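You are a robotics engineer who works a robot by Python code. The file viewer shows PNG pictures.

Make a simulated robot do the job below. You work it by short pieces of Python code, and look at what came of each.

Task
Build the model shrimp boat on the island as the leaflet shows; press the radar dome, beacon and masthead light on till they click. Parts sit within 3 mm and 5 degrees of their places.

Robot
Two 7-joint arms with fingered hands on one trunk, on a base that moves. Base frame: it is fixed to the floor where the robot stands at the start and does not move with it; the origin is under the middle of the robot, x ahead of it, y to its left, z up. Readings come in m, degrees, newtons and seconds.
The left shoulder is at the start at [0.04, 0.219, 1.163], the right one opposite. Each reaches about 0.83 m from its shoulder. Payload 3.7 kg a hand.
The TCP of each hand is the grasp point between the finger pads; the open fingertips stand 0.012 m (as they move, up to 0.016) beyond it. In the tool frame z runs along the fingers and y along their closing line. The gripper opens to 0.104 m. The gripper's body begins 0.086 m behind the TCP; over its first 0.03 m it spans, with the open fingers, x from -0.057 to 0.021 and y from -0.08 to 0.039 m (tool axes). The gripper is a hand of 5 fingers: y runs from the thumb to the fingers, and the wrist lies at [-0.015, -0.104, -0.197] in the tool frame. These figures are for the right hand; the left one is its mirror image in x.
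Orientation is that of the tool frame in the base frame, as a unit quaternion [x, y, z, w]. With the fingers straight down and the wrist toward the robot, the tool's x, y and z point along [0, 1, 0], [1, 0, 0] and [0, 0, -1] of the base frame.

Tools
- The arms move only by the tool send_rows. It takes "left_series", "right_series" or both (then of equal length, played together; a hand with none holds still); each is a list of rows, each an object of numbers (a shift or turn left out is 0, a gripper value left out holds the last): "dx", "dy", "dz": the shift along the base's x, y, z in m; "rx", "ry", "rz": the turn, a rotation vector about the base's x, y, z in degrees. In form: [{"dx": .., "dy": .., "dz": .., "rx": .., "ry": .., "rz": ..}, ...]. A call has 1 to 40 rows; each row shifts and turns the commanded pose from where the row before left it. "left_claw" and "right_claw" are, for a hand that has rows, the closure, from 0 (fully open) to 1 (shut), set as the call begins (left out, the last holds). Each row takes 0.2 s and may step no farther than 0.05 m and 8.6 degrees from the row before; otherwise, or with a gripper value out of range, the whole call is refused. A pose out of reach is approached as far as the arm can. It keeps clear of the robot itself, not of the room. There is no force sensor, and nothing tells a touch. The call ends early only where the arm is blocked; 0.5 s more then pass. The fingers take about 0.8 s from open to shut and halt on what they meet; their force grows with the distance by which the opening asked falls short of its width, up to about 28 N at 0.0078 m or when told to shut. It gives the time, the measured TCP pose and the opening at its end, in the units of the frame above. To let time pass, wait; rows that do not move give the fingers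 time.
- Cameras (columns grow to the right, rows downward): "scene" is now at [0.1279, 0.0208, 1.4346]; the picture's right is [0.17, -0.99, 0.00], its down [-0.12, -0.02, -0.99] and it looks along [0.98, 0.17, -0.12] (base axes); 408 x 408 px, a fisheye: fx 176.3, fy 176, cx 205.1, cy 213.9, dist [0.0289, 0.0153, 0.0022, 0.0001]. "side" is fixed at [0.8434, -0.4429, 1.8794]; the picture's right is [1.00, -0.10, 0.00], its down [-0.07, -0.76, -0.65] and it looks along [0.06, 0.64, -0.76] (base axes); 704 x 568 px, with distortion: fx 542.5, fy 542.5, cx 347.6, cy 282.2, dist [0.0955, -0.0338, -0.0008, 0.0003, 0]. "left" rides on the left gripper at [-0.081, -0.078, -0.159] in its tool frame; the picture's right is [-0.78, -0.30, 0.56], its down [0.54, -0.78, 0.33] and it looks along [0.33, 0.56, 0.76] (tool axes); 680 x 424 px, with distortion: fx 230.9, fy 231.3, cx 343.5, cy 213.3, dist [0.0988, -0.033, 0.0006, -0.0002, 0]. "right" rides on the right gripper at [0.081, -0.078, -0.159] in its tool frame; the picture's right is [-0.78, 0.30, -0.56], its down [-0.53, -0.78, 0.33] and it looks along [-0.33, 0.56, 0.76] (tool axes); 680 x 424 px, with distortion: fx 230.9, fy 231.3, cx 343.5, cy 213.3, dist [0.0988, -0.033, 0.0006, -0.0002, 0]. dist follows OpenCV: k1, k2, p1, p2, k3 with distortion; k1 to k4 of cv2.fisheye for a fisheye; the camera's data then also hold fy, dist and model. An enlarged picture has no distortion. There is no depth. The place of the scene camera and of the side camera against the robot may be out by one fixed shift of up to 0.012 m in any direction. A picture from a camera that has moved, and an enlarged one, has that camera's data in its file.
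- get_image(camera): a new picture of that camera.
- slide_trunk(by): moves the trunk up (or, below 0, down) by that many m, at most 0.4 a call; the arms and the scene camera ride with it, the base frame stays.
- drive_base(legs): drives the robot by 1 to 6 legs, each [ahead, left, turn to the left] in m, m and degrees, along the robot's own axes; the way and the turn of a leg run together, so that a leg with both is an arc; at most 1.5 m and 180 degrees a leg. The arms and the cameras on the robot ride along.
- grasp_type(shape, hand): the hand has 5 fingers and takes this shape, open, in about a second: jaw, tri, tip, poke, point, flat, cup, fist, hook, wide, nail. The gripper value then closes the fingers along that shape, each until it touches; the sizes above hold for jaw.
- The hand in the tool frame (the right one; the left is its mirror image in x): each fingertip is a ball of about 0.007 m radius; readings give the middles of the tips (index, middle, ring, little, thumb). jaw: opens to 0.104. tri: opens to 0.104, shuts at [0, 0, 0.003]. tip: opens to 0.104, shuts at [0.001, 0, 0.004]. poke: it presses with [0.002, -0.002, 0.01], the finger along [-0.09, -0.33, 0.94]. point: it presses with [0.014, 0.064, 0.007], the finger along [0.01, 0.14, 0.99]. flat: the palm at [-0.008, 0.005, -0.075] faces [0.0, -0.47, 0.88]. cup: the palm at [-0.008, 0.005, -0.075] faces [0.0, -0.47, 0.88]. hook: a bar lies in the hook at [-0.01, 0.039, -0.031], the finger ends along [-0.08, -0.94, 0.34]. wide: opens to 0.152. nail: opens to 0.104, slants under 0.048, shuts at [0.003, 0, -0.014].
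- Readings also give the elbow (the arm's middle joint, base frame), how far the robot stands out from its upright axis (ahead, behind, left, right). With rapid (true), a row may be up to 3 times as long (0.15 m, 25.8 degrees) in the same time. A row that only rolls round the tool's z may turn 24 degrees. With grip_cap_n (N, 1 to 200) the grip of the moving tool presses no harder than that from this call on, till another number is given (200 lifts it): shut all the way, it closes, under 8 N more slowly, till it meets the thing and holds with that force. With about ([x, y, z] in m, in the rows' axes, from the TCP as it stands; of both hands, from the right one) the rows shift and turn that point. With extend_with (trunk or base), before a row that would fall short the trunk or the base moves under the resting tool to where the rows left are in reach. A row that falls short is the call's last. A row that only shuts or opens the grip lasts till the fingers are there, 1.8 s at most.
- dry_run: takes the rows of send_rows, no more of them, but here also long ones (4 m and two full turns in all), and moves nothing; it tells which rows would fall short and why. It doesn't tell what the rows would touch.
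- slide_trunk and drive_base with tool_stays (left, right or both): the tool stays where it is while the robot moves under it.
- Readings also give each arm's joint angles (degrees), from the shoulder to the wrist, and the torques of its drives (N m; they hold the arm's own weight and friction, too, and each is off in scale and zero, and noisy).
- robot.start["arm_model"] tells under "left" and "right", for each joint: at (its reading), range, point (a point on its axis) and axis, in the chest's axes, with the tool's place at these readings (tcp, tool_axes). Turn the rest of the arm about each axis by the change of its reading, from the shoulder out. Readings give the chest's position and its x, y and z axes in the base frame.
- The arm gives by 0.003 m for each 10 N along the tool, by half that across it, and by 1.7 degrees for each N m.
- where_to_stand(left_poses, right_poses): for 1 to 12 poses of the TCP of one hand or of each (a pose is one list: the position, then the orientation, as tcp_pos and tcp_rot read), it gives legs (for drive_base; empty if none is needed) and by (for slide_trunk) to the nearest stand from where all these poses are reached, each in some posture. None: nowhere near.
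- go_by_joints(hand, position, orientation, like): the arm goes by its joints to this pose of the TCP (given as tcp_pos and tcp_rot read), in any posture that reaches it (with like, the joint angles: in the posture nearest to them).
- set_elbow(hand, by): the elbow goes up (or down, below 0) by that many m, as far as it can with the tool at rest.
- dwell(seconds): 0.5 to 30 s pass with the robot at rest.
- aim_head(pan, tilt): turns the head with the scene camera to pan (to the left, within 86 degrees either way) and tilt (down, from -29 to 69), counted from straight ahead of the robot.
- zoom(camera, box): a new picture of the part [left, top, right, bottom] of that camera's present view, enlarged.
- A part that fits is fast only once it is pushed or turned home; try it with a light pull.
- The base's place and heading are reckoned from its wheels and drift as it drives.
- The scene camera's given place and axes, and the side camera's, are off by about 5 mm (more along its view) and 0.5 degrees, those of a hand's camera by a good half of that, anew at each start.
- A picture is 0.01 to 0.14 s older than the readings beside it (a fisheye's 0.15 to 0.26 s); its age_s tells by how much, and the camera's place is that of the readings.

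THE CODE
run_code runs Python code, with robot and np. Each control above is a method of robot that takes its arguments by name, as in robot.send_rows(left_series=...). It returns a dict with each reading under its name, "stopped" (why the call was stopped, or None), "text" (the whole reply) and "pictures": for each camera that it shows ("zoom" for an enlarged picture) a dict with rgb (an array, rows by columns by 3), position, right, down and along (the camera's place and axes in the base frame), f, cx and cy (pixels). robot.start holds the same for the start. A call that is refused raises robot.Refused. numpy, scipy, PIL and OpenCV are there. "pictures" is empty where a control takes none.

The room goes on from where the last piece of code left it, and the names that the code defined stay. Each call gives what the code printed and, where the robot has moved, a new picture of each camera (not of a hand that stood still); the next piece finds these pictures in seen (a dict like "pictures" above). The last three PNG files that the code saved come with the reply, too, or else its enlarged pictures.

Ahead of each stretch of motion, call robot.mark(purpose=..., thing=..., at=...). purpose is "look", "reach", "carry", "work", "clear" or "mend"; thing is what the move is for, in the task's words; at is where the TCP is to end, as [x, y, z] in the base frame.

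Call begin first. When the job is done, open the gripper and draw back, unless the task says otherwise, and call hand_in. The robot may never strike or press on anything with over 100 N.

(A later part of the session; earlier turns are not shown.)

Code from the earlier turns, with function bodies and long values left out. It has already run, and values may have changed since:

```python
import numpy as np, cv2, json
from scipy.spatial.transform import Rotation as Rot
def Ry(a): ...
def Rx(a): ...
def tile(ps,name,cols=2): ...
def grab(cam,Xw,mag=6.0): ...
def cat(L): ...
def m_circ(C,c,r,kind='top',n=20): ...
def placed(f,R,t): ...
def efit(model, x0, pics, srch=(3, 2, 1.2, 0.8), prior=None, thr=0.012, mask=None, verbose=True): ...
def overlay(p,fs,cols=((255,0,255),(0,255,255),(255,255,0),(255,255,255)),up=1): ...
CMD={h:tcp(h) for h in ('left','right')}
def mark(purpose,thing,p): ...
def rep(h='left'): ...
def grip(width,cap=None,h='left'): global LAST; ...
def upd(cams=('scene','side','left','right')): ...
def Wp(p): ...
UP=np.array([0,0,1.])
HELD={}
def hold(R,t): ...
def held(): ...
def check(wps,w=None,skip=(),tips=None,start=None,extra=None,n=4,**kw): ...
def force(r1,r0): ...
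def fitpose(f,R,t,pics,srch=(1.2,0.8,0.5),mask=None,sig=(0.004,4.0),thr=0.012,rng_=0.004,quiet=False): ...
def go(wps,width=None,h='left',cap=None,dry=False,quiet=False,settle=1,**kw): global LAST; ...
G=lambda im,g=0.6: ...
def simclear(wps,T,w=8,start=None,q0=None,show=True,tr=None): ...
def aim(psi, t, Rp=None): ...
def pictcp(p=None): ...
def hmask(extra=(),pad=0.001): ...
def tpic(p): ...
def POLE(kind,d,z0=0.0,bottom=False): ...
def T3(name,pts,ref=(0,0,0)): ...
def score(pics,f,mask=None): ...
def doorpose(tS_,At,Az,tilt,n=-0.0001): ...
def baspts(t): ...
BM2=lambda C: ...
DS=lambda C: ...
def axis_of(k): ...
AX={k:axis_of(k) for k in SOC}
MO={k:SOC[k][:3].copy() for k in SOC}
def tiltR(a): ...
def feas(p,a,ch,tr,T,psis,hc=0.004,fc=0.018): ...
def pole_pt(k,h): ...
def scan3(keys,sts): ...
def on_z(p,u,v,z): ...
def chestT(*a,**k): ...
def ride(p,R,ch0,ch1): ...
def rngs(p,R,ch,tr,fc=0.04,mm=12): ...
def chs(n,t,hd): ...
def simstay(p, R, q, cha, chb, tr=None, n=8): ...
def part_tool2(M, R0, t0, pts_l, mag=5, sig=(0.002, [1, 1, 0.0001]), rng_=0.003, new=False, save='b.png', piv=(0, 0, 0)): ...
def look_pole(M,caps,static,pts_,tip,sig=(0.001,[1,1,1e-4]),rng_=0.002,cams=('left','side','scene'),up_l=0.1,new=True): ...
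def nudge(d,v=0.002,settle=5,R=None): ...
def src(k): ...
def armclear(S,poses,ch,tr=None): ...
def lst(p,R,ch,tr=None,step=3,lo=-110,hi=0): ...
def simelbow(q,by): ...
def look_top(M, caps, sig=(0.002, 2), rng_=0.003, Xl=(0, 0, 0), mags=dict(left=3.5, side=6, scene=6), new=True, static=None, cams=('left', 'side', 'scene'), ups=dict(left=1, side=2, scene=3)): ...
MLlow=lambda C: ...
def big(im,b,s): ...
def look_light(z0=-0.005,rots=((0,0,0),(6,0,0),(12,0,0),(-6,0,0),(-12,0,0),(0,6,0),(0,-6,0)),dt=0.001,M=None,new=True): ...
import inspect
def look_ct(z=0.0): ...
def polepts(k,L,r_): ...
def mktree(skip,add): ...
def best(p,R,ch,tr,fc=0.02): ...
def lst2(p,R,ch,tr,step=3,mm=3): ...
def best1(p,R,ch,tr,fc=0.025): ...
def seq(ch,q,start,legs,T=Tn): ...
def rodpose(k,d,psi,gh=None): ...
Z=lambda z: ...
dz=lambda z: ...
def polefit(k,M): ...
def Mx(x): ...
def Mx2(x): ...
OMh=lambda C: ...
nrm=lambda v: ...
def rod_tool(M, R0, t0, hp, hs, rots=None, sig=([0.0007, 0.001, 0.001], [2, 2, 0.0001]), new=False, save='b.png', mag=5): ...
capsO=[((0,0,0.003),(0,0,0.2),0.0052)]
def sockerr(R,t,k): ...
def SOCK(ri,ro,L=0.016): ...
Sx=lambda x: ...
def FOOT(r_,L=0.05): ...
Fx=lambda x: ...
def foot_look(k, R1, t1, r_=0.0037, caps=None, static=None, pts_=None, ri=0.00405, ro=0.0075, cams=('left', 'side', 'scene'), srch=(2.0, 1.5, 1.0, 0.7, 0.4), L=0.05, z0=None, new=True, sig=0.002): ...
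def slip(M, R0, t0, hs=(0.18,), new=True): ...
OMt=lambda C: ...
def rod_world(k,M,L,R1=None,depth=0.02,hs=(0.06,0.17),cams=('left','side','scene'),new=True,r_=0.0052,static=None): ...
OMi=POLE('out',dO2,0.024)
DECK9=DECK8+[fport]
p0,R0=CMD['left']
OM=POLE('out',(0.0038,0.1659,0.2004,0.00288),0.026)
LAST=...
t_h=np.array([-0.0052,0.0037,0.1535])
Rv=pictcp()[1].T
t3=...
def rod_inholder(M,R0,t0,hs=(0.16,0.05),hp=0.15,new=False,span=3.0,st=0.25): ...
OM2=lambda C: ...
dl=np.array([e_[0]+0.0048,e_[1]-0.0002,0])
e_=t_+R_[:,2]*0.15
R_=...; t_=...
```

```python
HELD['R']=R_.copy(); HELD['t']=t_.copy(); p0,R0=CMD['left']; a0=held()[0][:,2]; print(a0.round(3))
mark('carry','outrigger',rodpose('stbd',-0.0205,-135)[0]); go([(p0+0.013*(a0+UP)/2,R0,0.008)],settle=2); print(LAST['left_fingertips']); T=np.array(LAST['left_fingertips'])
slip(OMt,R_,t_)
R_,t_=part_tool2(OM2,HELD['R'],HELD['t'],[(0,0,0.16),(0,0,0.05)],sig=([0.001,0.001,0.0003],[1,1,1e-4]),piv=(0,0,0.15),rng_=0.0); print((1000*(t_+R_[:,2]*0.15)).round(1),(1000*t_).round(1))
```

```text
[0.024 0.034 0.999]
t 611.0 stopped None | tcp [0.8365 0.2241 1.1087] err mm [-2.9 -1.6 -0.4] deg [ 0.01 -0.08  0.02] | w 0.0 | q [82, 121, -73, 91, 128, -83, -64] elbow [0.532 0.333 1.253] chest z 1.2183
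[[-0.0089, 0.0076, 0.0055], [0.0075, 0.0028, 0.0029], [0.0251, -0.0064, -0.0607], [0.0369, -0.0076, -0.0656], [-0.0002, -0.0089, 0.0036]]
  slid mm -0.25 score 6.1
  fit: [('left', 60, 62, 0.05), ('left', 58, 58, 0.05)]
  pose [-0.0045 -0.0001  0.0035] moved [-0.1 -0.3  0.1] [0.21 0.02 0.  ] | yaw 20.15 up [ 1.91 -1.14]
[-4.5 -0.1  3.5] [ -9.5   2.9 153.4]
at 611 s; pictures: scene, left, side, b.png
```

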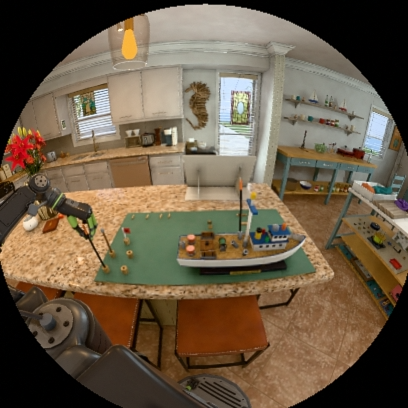

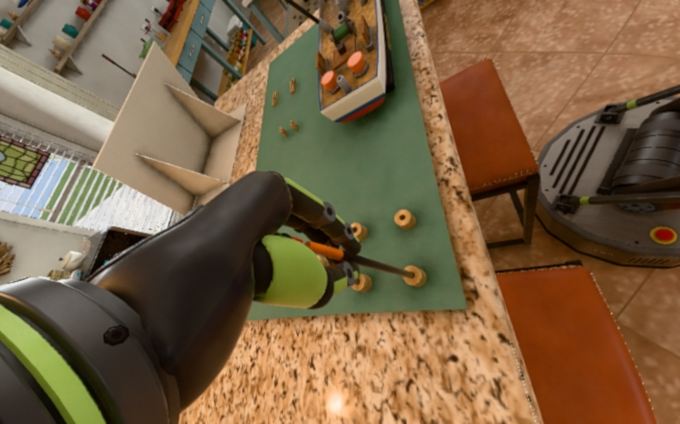

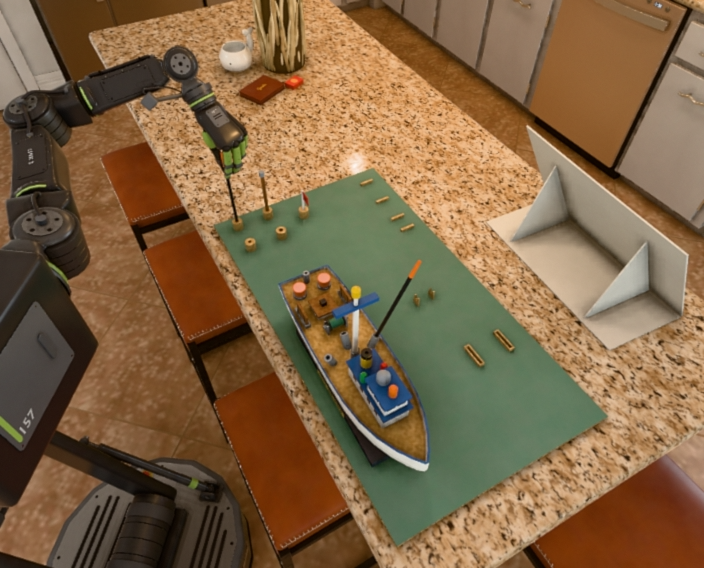

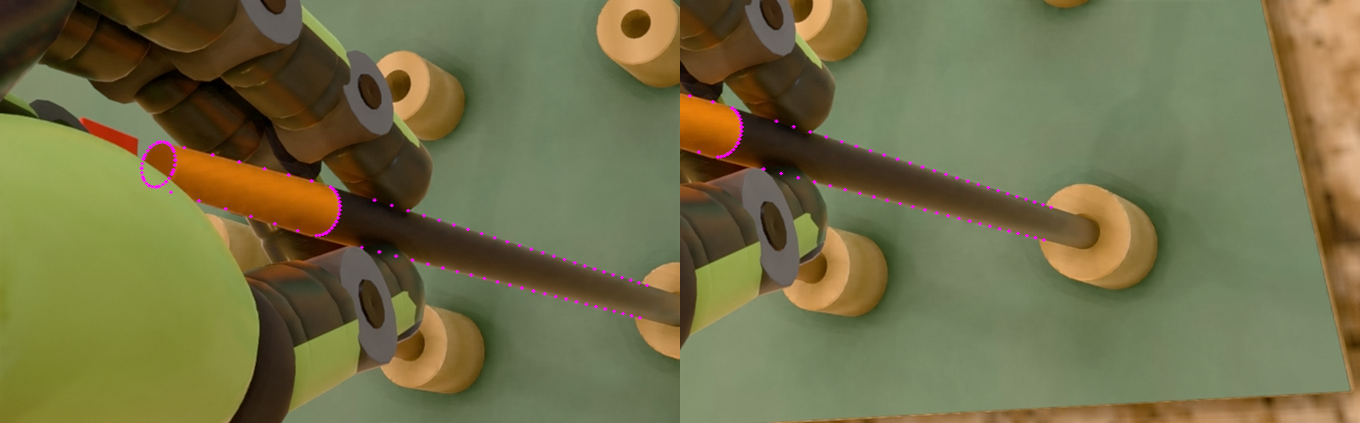

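```python
HELD['R']=R_.copy(); HELD['t']=t_.copy()
go([(p0+0.036*(a0+UP)/2,R0,0.014)],settle=2); print(LAST['left_fingertips'])
OMb=lambda C:cat([POLE('out',(0.00378,0.1659,0.2004,0.00288),0.0,True)(C),m_circ(C,(0,0,0.1659),0.0038,'front',30),m_circ(C,(0,0,0.2004),0.00288,'top',24),m_circ(C,(0,0,0),0.0037,'bottom',24)])
R_,t_=rod_tool(OMb,HELD['R'],HELD['t'],0.15,(0.16,0.03),new=True,sig=([0.0005,0.0005,0.0005],[2,2,1e-4]))
HELD['R']=R_.copy(); HELD['t']=t_.copy(); aS=AX['stbd']; mS=MO['stbd']
for psi in (-115,-135):
    wps=[aim(-75,np.array([0.825,0.17,1.02]),UP),aim(-90,np.array([0.80,0.02,1.075]),nrm(2*UP+aS)),aim(psi+8,np.array([0.80,-0.17,1.085]),aS),aim(psi,mS+0.030*aS+[-0.002,0.010,0],aS),aim(psi,mS+0.018*aS+[-0.001,0.001,0],aS)+(0.012,)]
    ex=[(HELD['t'],HELD['t']+HELD['R'][:,2]*0.13,0.004)]
    o=simclear(wps,T); check(wps,tips=T,extra=ex,n=8); go(wps,dry=True,w=8)
```

```text
t 612.2 stopped None | tcp [0.8373 0.2271 1.1296] err mm [-2.4  0.9 -2.4] deg [0.12 0.04 0.02] | w 0.0 | q [80, 120, -68, 89, 128, -86, -62] elbow [0.536 0.333 1.256] chest z 1.2183
[[-0.0089, 0.0076, 0.0055], [0.0075, 0.0028, 0.0029], [0.0251, -0.0064, -0.0607], [0.0369, -0.0076, -0.0656], [-0.0002, -0.0089, 0.0036]]
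  best tilts [(92, np.float64(3.0), np.float64(2.0)), (86, np.float64(3.5), np.float64(1.5)), (83, np.float64(4.5), np.float64(0.5)), (82, np.float64(4.0), np.float64(1.0)), (76, np.float64(5.0), np.float64(0.0))]
  scores [149, 141, 128, 138] pinch [-5.2 -0.3  2.4] axis [-0.38  1.66]
  foot [ -4.2  -4.7 152.3]
17 rows (hand,caps,forearm,table,joint): [(75, 3, 240, 279, 26), (92, 3, 247, 294, 26), (121, 3, 258, 313, 26), (152, 11, 269, 328, 26), (185, 11, 279, 330, 27), (204, 1, 286, 319, 27), (198, 1, 284, 305, 27), (192, 1, 267, 288, 26), (186, 1, 232, 268, 22), (170, 7, 192, 252, 20), (147, 7, 169, 245, 19), (129, 7, 165, 245, 20), (104, 3, 175, 247, 19), (80, 3, 191, 248, 19), (68, 3, 188, 248, 20), (62, 3, 182, 245, 20), (61, 3, 181, 244, 21)]
  end q [88, 42, -50, 110, 92, -94, -19] elbow [0.804 0.045 1.233] wrist [ 0.752 -0.183  1.412]
  clearances mm (pose/57,capsule): [('sock_stbd', 14, 56, 18), ('outB', 17, 0, 18), ('rim', 26, 56, 18), ('doorS', 36, 45, 18), ('roof', 37, 56, 18), ('deck', 37, 56, 18), ('dh', 44, 56, 18), ('skirt', 46, 56, 18)]
17 every row is in reach
17 rows (hand,caps,forearm,table,joint): [(75, 3, 240, 279, 26), (92, 3, 247, 295, 26), (122, 3, 258, 313, 26), (153, 11, 269, 328, 26), (186, 11, 279, 330, 27), (204, 1, 286, 319, 27), (198, 1, 282, 303, 27), (192, 1, 258, 282, 25), (186, 3, 215, 261, 21), (168, 7, 178, 246, 17), (145, 7, 164, 243, 15), (131, 7, 170, 246, 13), (105, 3, 187, 250, 12), (81, 3, 189, 252, 12), (69, 11, 178, 252, 13), (62, 11, 169, 250, 13), (60, 11, 166, 249, 13)]
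  end q [90, 37, -51, 101, 100, -101, -38] elbow [0.804 0.017 1.239] wrist [ 0.777 -0.211  1.422]
  clearances mm (pose/57,capsule): [('sock_stbd', 14, 56, 18), ('outB', 17, 0, 18), ('rim', 26, 56, 18), ('doorS', 36, 46, 18), ('roof', 37, 56, 18), ('deck', 37, 56, 18), ('dh', 44, 56, 18), ('skirt', 46, 56, 18)]
17 every row is in reach
at 612 s; pictures: scene, left, side, b.png
```

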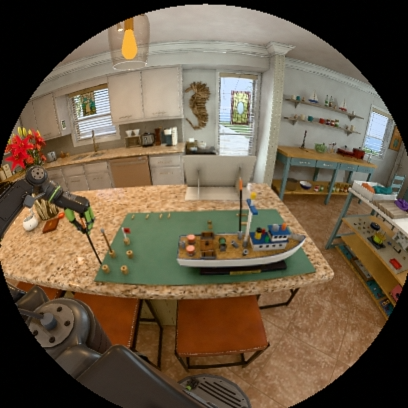

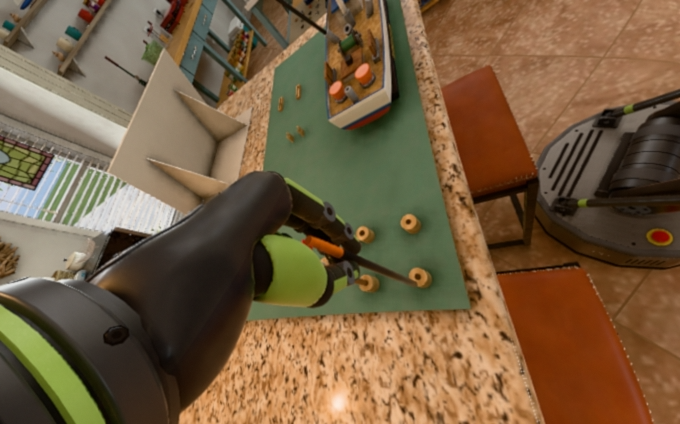

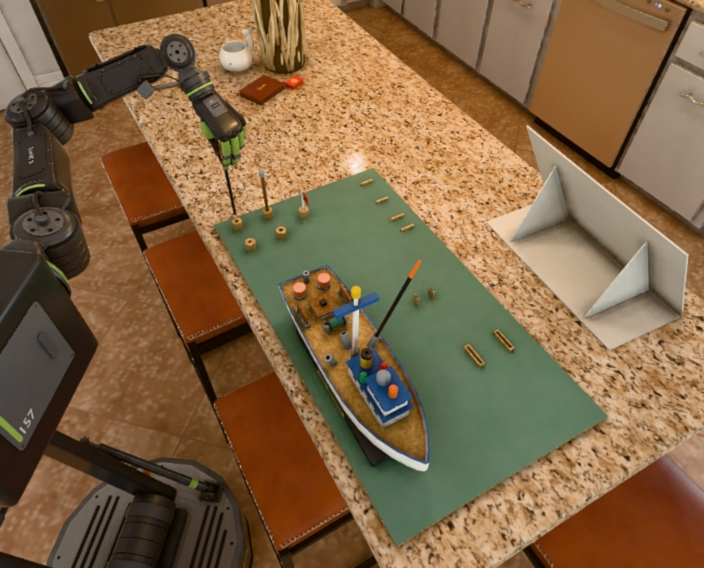

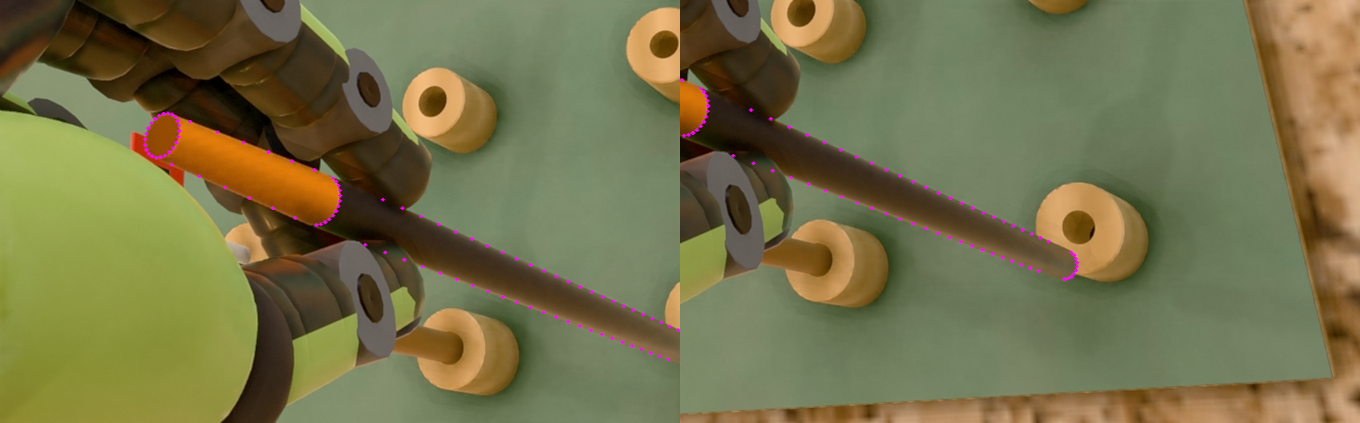

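```python
psi=-125
wps=[aim(-75,np.array([0.825,0.17,1.02]),UP),aim(-90,np.array([0.80,0.02,1.075]),nrm(2*UP+aS)),aim(psi+8,np.array([0.80,-0.17,1.085]),aS),aim(psi,mS+0.030*aS+[-0.002,0.010,0],aS),aim(psi,mS+0.018*aS+[-0.000,0.001,0],aS)+(0.012,)]
if go(wps,dry=True,w=8):
    go(wps,w=8,settle=8); print(LAST['left_fingertips'])
    R_,t_=rod_tool(OMb,HELD['R'],HELD['t'],0.15,(0.16,0.03),new=True,sig=([0.0005,0.0005,0.0005],[2,2,1e-4]))
```

```text
17 every row is in reach
t 618.0 stopped None | tcp [ 0.7653 -0.2767  1.2061] err mm [-3.2 -0.4 -2.3] deg [ 0.09 -0.2   0.16] | w 0.0 | q [88, 38, -50, 105, 95, -98, -28] elbow [0.803 0.027 1.231] chest z 1.219
[[-0.0089, 0.0076, 0.0055], [0.0075, 0.0028, 0.0029], [0.0251, -0.0064, -0.0607], [0.0369, -0.0076, -0.0656], [-0.0002, -0.0089, 0.0036]]
  best tilts [(99, np.float64(0.5), np.float64(-1.0)), (94, np.float64(1.0), np.float64(-1.5)), (76, np.float64(0.0), np.float64(-0.5)), (72, np.float64(-0.5), np.float64(0.0)), (71, np.float64(-1.0), np.float64(0.5))]
  scores [133, 127, 132, 129] pinch [-4.9 -0.2  2.5] axis [0.67 2.25]
  foot [ -6.7  -6.1 152.4]
at 618 s; pictures: scene, left, side, b.png
```

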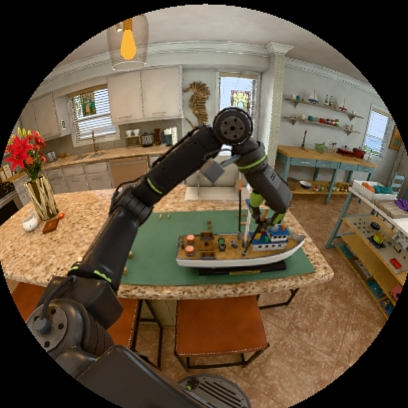

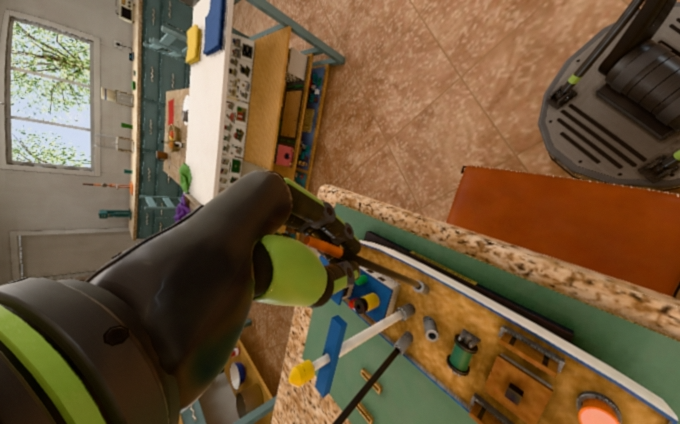

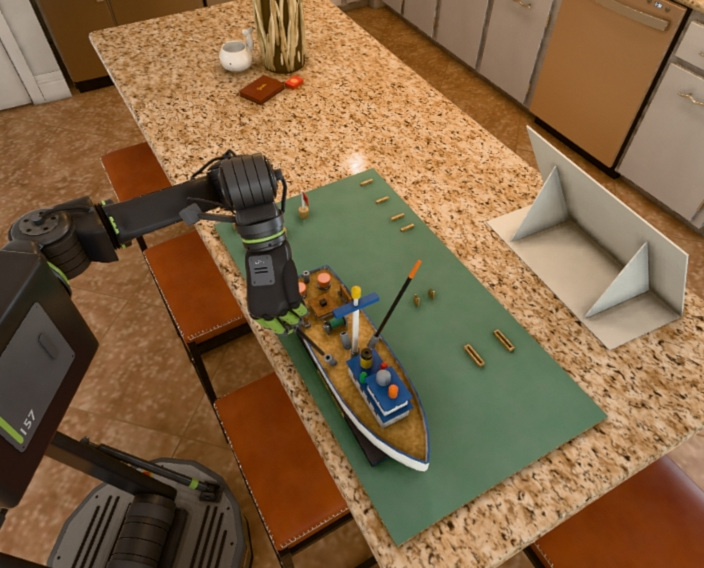

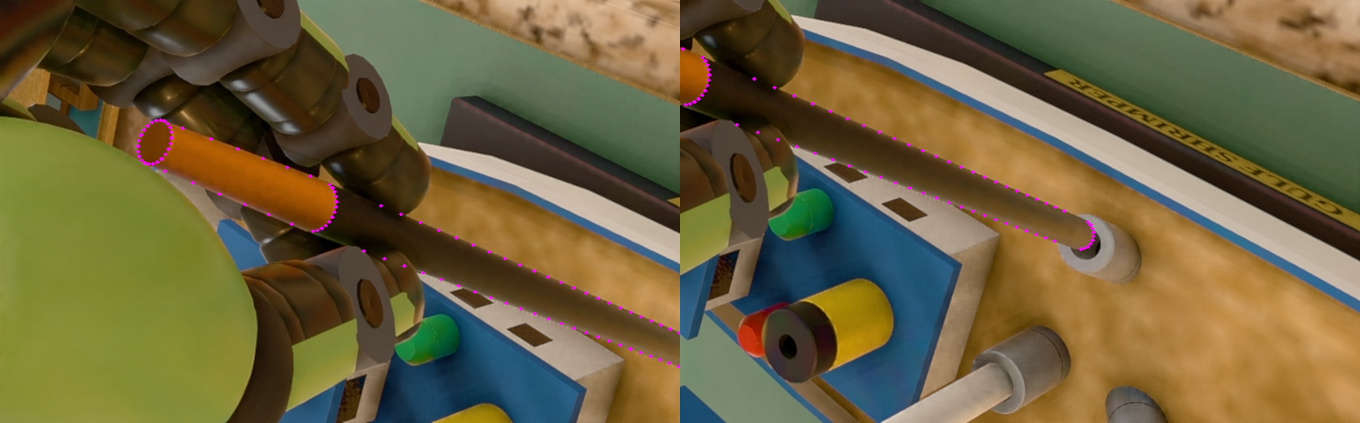

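```python
HELD['R']=R_.copy(); HELD['t']=t_.copy(); Rt0,tt0=R_.copy(),t_.copy(); ptsO=[(0.865,-0.27,1.05),(0.87,-0.17,1.04)]
R2,t2,e=foot_look('stbd',*held(),static=DECK9,sig=0.003,new=False)
R1,t1=R2,t2; mb=hmask(extra=[(t1+R1@np.array(a_),t1+R1@np.array(b_),r_) for a_,b_,r_ in capsO]); psS=[grab(c,mS+0.005*aS,6) for c in ('left','side','scene')]
Sx=lambda x: placed(SOCK(0.00405,0.0075),Rot.from_rotvec([x[3],x[4],0]).as_matrix()@tiltR(aS),mS+x[:3])
xs=efit(Sx,np.zeros(5),psS,srch=(1.0,0.7,0.5,0.35),mask=mb,prior=[0.001]*3+[0.02]*2,thr=0.008); print('socket',(1000*xs).round(2),Rot.from_rotvec([xs[3],xs[4],0]).apply(aS))
```

```text
reg ('left', 214) inl 1218/1415 things seemed off by [-0.6  0.5  0.2] rot [-0.09  0.1  -0.04]
  reg ('scene', 214) inl 1885/2122 things seemed off by [-0.4  1.2  0.7] rot [-0.02  0.07  0.03]
  fit: [('left_', 49, 68, 0.12), ('side_', 69, 69, 0.16), ('scene_', 47, 63, 0.29)]
  socket offsets [[-0.04, 0.19], [-0.07, 0.27], [0.08, -0.1]]
  foot in socket frame mm [-2.17  2.98 16.2 ] rod tilt deg [ 0.62 -2.66]
  fit: [('left', 47, 48, 0.13), ('side', 63, 75, 0.21), ('scene', 56, 56, 0.15)]
socket [  0.04  -0.1   -0.08  -4.97 -11.38] [-0.385   0.0077  0.9229]
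at 618 s; pictures: a.png
```

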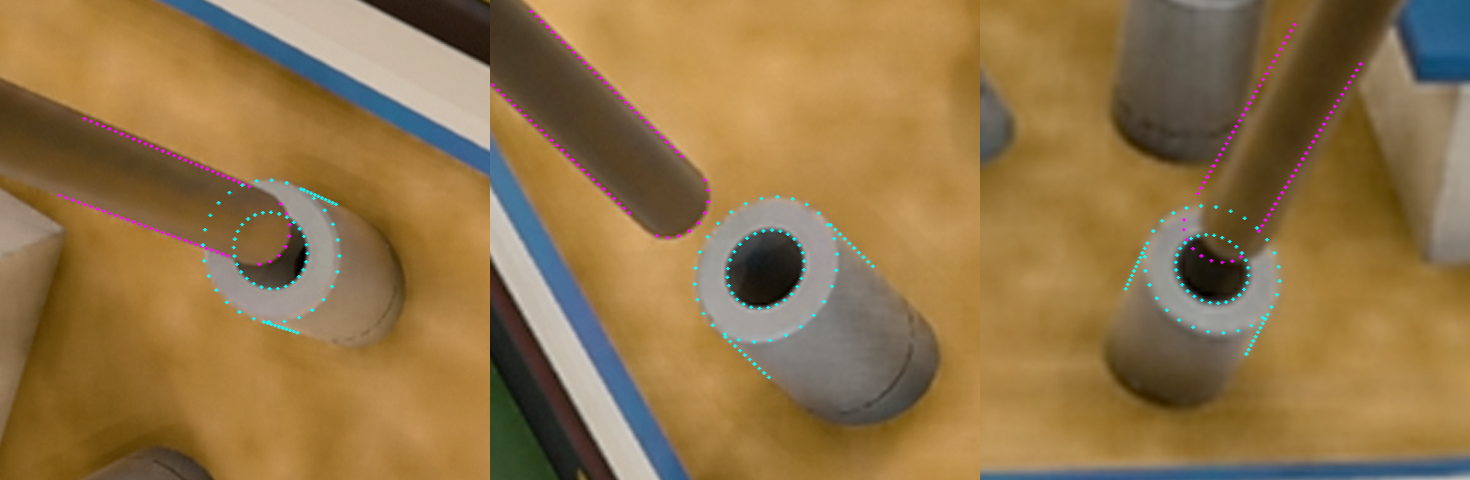

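```python
LAST=robot.dwell(seconds=0.5); rep()
R_,t_=rod_tool(OMb,HELD['R'],HELD['t'],0.15,(0.16,0.03),new=True,sig=([0.0005,0.0005,0.0005],[2,2,1e-4]),save=None)
pc,Rc_=pictcp(); print('by hand camera'); sockerr(Rc_@R_,pc+Rc_@t_,'stbd')
R2,t2,e=foot_look('stbd',Rc_@R_,pc+Rc_@t_,static=DECK9,sig=0.003,new=False)
```

```text
t 618.5 stopped None | tcp [ 0.7653 -0.2768  1.206 ] err mm [-3.3 -0.5 -2.4] deg [ 0.19 -0.25  0.18] | w 0.0 | q [88, 38, -50, 105, 95, -98, -28] elbow [0.803 0.027 1.231] chest z 1.219
  best tilts [(129, np.float64(0.0), np.float64(0.0)), (100, np.float64(0.5), np.float64(-0.5)), (93, np.float64(-0.5), np.float64(0.5)), (85, np.float64(1.0), np.float64(-1.0)), (81, np.float64(1.5), np.float64(-1.5))]
  scores [129, 122, 129, 119] pinch [-4.9 -0.2  2.5] axis [0.7  2.26]
  foot [ -6.7  -6.1 152.4]
by hand camera
  foot in socket frame mm [-2.74  3.55 17.26] rod tilt deg [ 0.39 -1.11]
  reg ('left', 215) inl 1226/1417 things seemed off by [-0.5  0.5  0.2] rot [-0.08  0.1  -0.04]
  reg ('scene', 215) inl 1881/2104 things seemed off by [-0.4  1.1  0.6] rot [-0.01  0.07  0.03]
  fit: [('left_', 67, 68, 0.13), ('side_', 69, 69, 0.17), ('scene_', 60, 66, 0.28)]
  socket offsets [[-0.04, 0.16], [-0.07, 0.27], [0.07, -0.13]]
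  foot in socket frame mm [-2.28  2.93 16.01] rod tilt deg [-0.1   0.88]
at 619 s; pictures: scene, side, a.png
```

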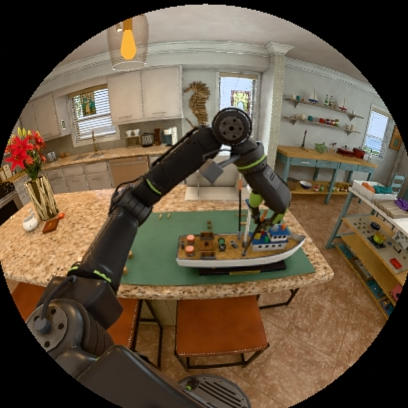

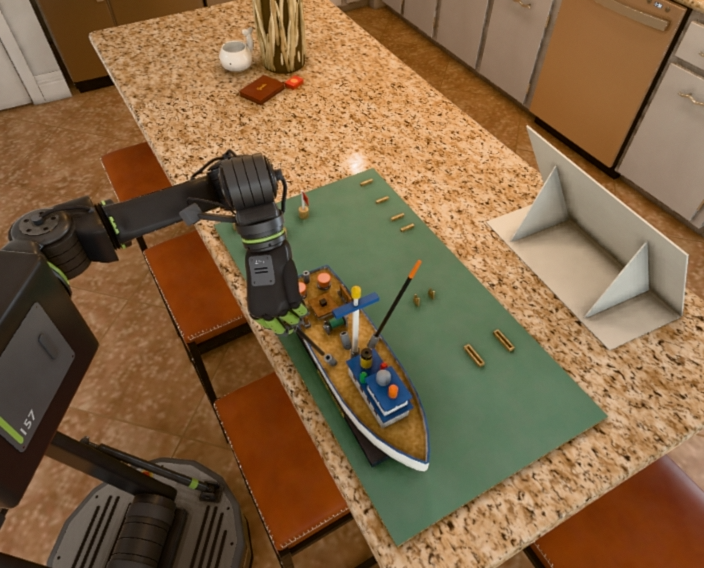

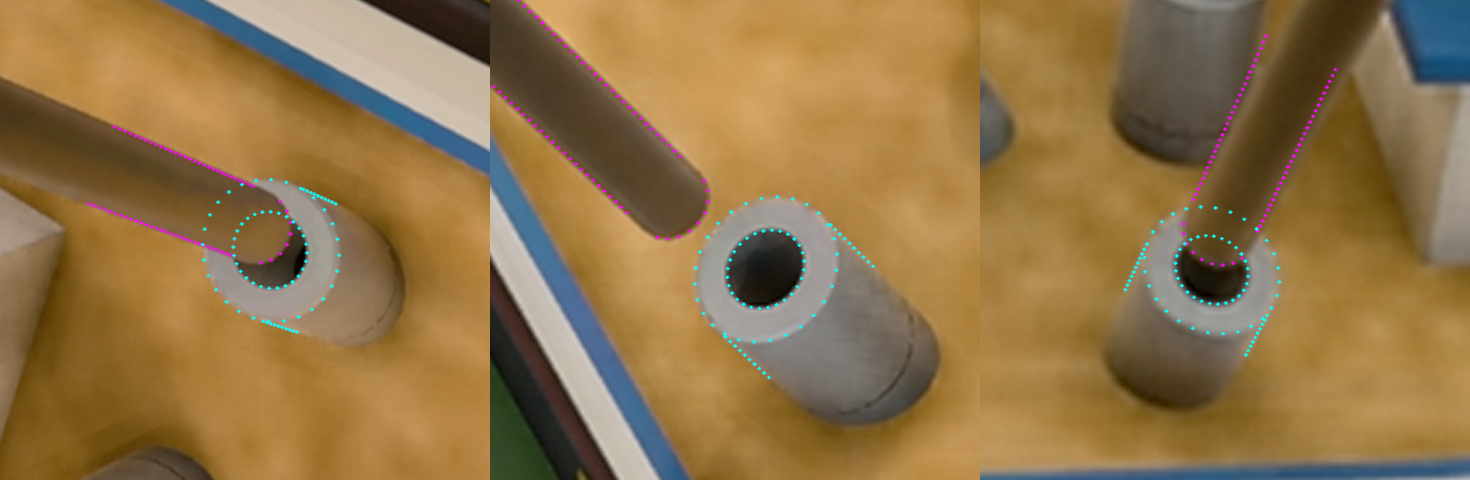

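```python
exec(inspect.getsource(foot_look).replace('prior=[sig]*3+[0.01]*2','prior=[sig]*3+[0.0015]*2'))
hold(Rc_@R_,t2); SS=tiltR(aS); p0=CMD['left'][0]; Rh=CMD['left'][1]
go([(p0+SS@np.array([-0.9*e[0],-0.9*e[1],-0.007]),Rh,0.005),(p0+SS@np.array([-0.9*e[0],-0.9*e[1],0.0035-e[2]]),Rh,0.003)],settle=3); LAST=robot.dwell(seconds=0.5)
R2,t2,e=foot_look('stbd',*held(),static=DECK9)
```

```text
t 620.4 stopped None | tcp [ 0.7723 -0.279   1.1962] err mm [-2.8  0.  -1.4] deg [ 0.19 -0.25  0.18] | w 0.0 | q [87, 39, -51, 105, 94, -96, -30] elbow [0.806 0.031 1.23 ] chest z 1.2204
  reg ('left', 216) inl 1167/1354 things seemed off by [ 0.3 -0.2  2.4] rot [-0.11  0.09 -0.01]
  reg ('scene', 216) inl 1876/2115 things seemed off by [-0.4  1.   0.5] rot [-0.05  0.03  0.01]
  fit: [('left_', 64, 68, 0.14), ('side_', 68, 69, 0.17), ('scene_', 61, 67, 0.29)]
  socket offsets [[-0.01, 0.2], [-0.04, 0.3], [-0.01, 0.12]]
  foot in socket frame mm [-0.49  0.96  2.44] rod tilt deg [0.35 0.04]
at 621 s; pictures: scene, left, side, a.png
```

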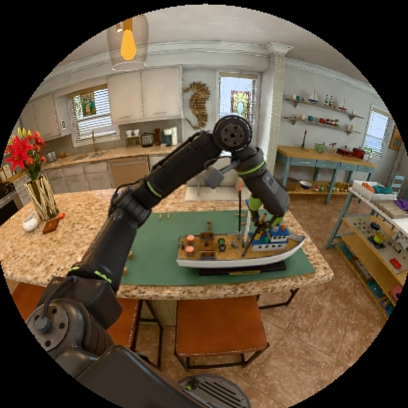

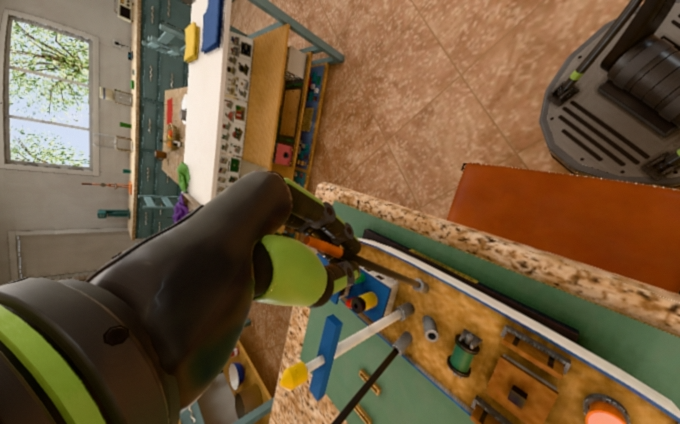

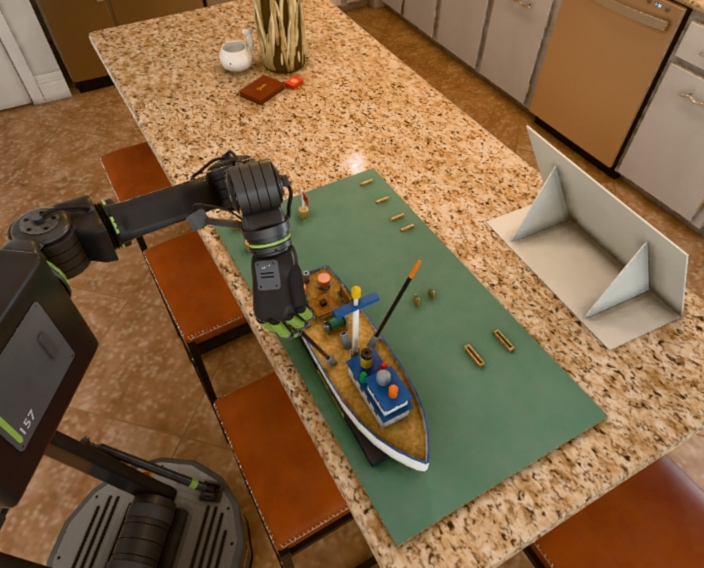

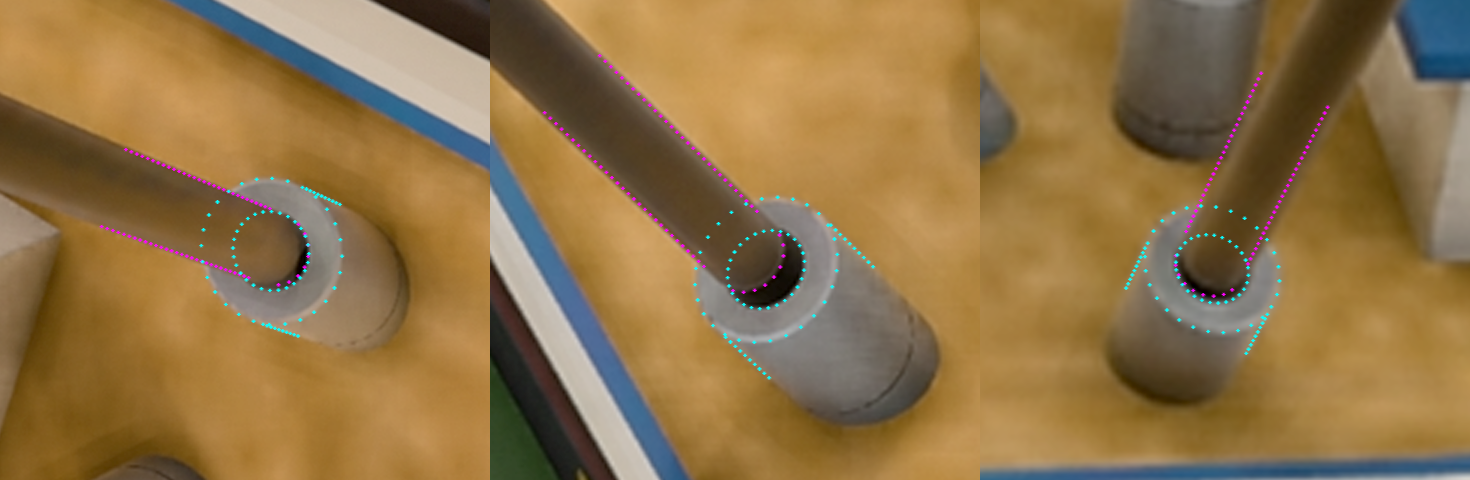

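```python
r_h=LAST; p0=CMD['left'][0]
go([(p0+SS@np.array([0.0004,-0.0008,-0.0008]),Rh,0.001),(p0+SS@np.array([0.0004,-0.0008,-0.0035]),Rh,0.0013),(p0+SS@np.array([0.0004,-0.0008,-0.009]),Rh,0.0025)],settle=3); force(LAST,r_h)
slip(OMt,Rt0,tt0); print(LAST['left_fingertips'])
R2,t2,e=foot_look('stbd',held()[0],mS-0.006*aS,z0=0.009,static=DECK9,new=False)
```

```text
t 623.2 stopped None | tcp [ 0.7771 -0.2807  1.1871] err mm [-1.8 -0.9 -2.2] deg [ 0.19 -0.25  0.18] | w 0.0 | q [86, 39, -51, 105, 94, -95, -31] elbow [0.804 0.034 1.223] chest z 1.2204
  dtorque [ 0.3   0.44 -0.22  0.   -0.01  0.   -0.01] force on hand ~ [-0.3 -0.8 -0.3]
  slid mm 0.0 score 18.6
[[-0.0089, 0.0076, 0.0055], [0.0075, 0.0028, 0.0029], [0.0251, -0.0064, -0.0607], [0.0369, -0.0076, -0.0656], [-0.0002, -0.0089, 0.0036]]
  reg ('left', 217) inl 1131/1310 things seemed off by [-0.6 -0.2  1.5] rot [-0.03  0.08 -0.11]
  reg ('scene', 217) inl 1861/2106 things seemed off by [-0.4  0.9  0.5] rot [-0.05  0.03  0.02]
  fit: [('left_', 60, 60, 0.13), ('side_', 60, 60, 0.17), ('scene_', 57, 58, 0.09)]
  socket offsets [[-0.01, 0.1], [0.07, 0.41], [-0.07, 0.27]]
  foot in socket frame mm [-0.04 -1.01 -5.32] rod tilt deg [-0.03  1.86]
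at 623 s; pictures: scene, left, side, b.png, a.png
```

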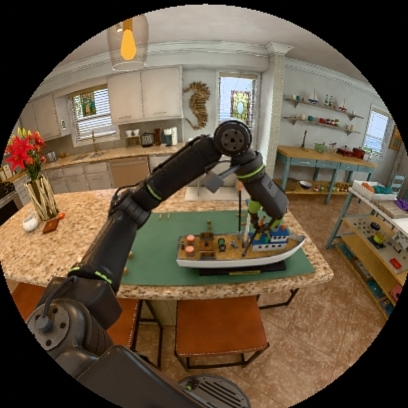

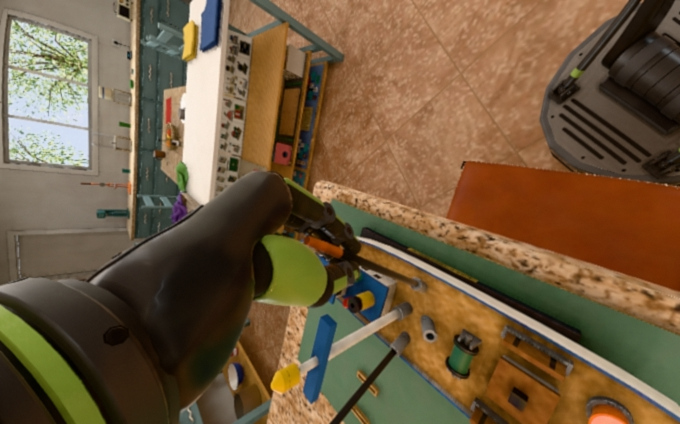

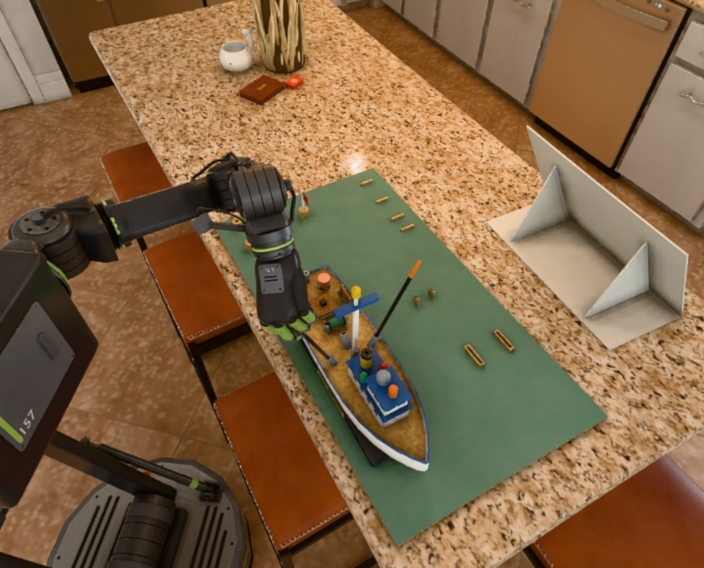

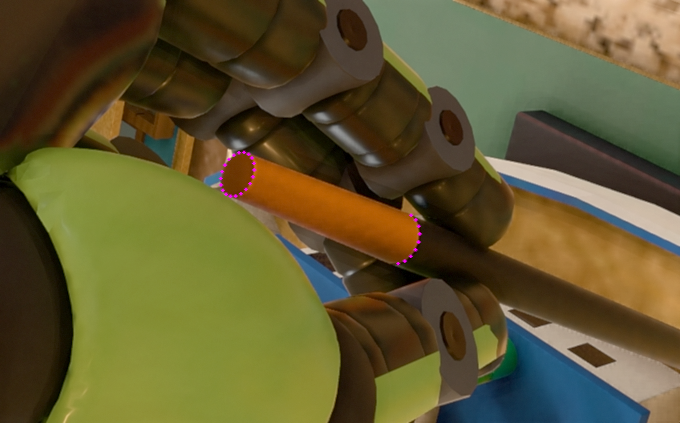

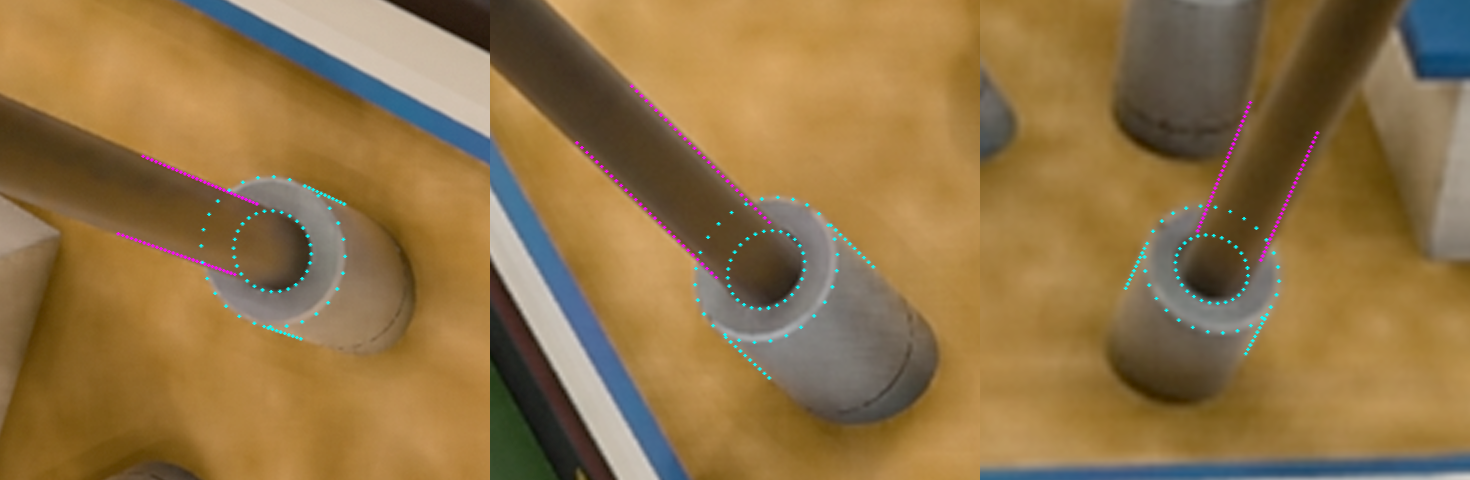

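```python
p0=CMD['left'][0]; go([(p0-0.0162*aS+[0,0.002,0],Rh,0.004)],settle=2); force(LAST,r_h); s_=slip(OMt,Rt0,tt0); print(LAST['left_fingertips'])
if 0.001<s_<0.006:
    p0,R0=CMD['left']; mark('clear','outrigger',p0+R0@np.array([0.0,0.008,-0.07])); grip(0.034)
    RS,tS=rod_world('stbd',OMi,0.2,static=DECK9)
```

```text
t 625.1 stopped None | tcp [ 0.7822 -0.2784  1.1714] err mm [-2.8 -0.5 -3. ] deg [ 0.19 -0.25  0.18] | w 0.0 | q [84, 40, -52, 106, 93, -94, -32] elbow [0.801 0.04  1.215] chest z 1.2204
  dtorque [-0.52  0.48 -0.23 -0.04 -0.06 -0.11 -0.01] force on hand ~ [-0.5 -0.7  1. ]
  slid mm 0.0 score 13.8
[[-0.0089, 0.0076, 0.0055], [0.0075, 0.0028, 0.0029], [0.0251, -0.0064, -0.0607], [0.0369, -0.0076, -0.0656], [-0.0002, -0.0089, 0.0036]]
at 625 s; pictures: scene, left, side, b.png
```

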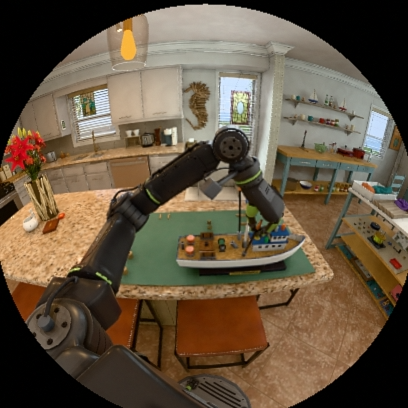

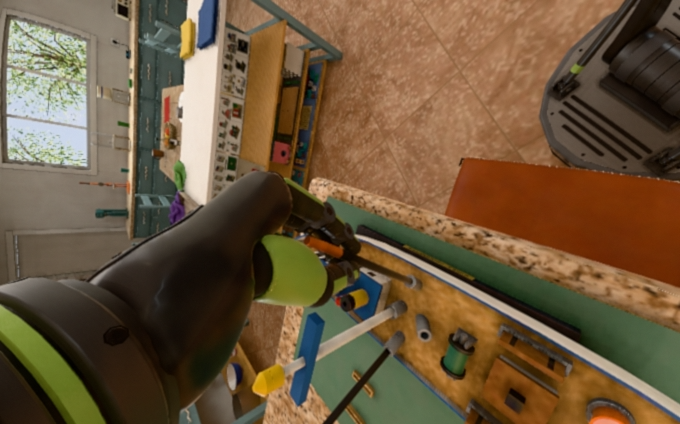

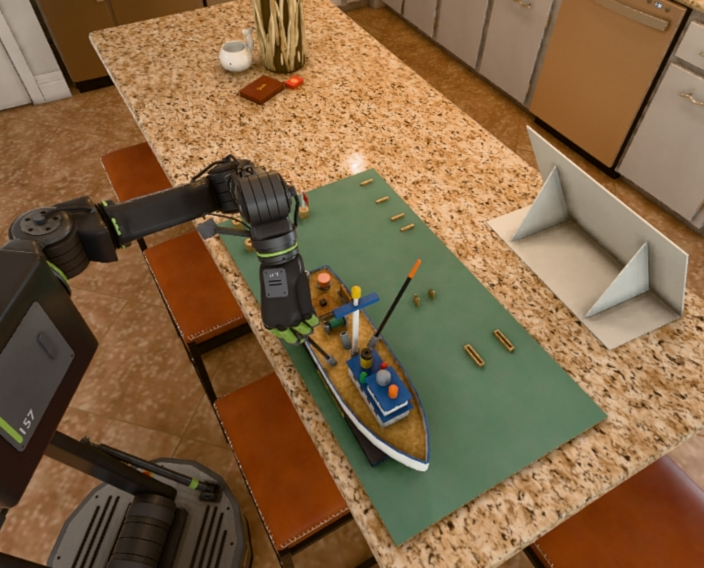

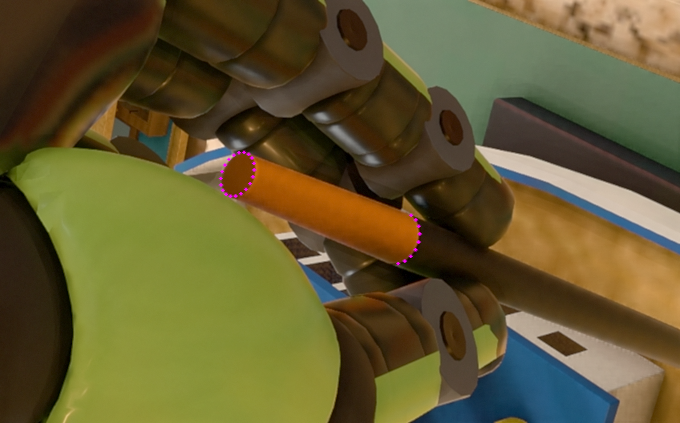

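```python
RS,tS=rod_world('stbd',lambda C:cat([OMi(C),OMt(C)]),0.2,static=DECK9,new=False)
pc,Rc_=pictcp(); print('by hand camera'); sockerr(Rc_@Rt0,pc+Rc_@tt0,'stbd')
```

```text
reg ('left', 218) inl 1015/1186 things seemed off by [-0.4  0.2  0.7] rot [-0.14  0.13 -0.11]
  reg ('scene', 218) inl 1386/1572 things seemed off by [-0.3  1.   0.5] rot [-0.05  0.05  0.06]
  fit: [('left', 55, 59, 0.08), ('left', 72, 76, 0.09), ('side', 22, 22, 0.18), ('side', 22, 22, 0.17), ('scene', 84, 95, 0.18), ('scene', 84, 94, 0.15)]
  pose [ 0.8327 -0.2758  1.0393] moved [ 0.6 -1.1 -0.8] [-0.27  0.1  -0.  ] | yaw -0.06 up [-21.37  -0.03]
  foot in socket frame mm [  0.25  -1.1  -20.46] rod tilt deg [ 0.1  -0.21]
by hand camera
  foot in socket frame mm [ -0.18   2.   -19.94] rod tilt deg [ 0.26 -1.15]
at 625 s; pictures: a.png
```

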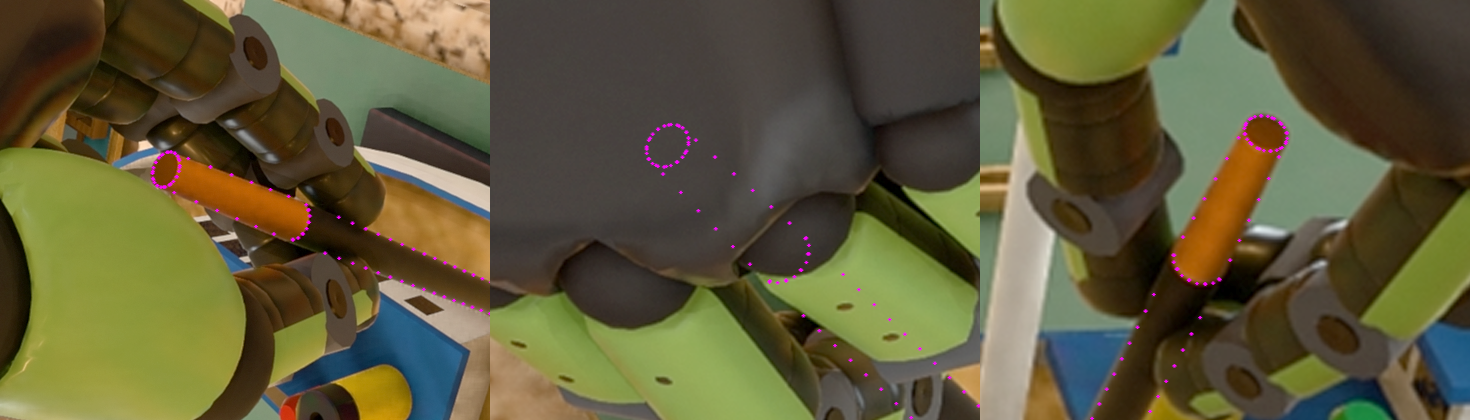

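```python
p0,R0=CMD['left']; mark('clear','outrigger',p0+R0@np.array([0.0,0.008,-0.07])); grip(0.034)
OMi2=lambda C:cat([OMi(C),OMt(C)])
RS,tS=rod_world('stbd',OMi2,0.2,static=DECK9)
pc,Rc_=pictcp()
for h in (0.14,0.146,0.17,0.2): print(h,(1000*Rc_.T@(tS+RS[:,2]*h-pc)).round(1))
```

```text
t 626.7 stopped None | tcp [ 0.7825 -0.2784  1.1711] err mm [-2.5 -0.5 -3.2] deg [ 0.19 -0.25  0.18] | w 0.0333 | q [84, 40, -52, 106, 92, -94, -32] elbow [0.801 0.04  1.215] chest z 1.2204
tips [[-0.0083, 0.0246, 0.0038], [0.0082, 0.0234, 0.0041], [0.0257, -0.0068, -0.0557], [0.0367, -0.0074, -0.0631], [0.0003, -0.0249, 0.0027]]
  reg ('left', 219) inl 991/1153 things seemed off by [-0.5  0.2  0.8] rot [-0.16  0.16 -0.11]
  reg ('scene', 219) inl 1367/1564 things seemed off by [-0.2  1.   0.3] rot [-0.07  0.06  0.05]
  fit: [('left', 94, 99, 0.13), ('left', 98, 105, 0.11), ('side', 20, 20, 0.11), ('side', 20, 20, 0.1), ('scene', 88, 106, 0.24), ('scene', 88, 106, 0.24)]
  pose [ 0.8323 -0.2752  1.0393] moved [ 0.2 -0.6 -0.7] [-0.2  0.3 -0. ] | yaw 0.35 up [-23.02   0.82]
  foot in socket frame mm [  0.17  -0.68 -20.26] rod tilt deg [-1.7   0.64]
0.14 [-9.8  0.6 12.4]
0.146 [-10.    0.8   6.4]
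0.17 [-10.8   1.6 -17.6]
0.2 [-11.8   2.5 -47.6]
at 627 s; pictures: scene, left, side, a.png
```

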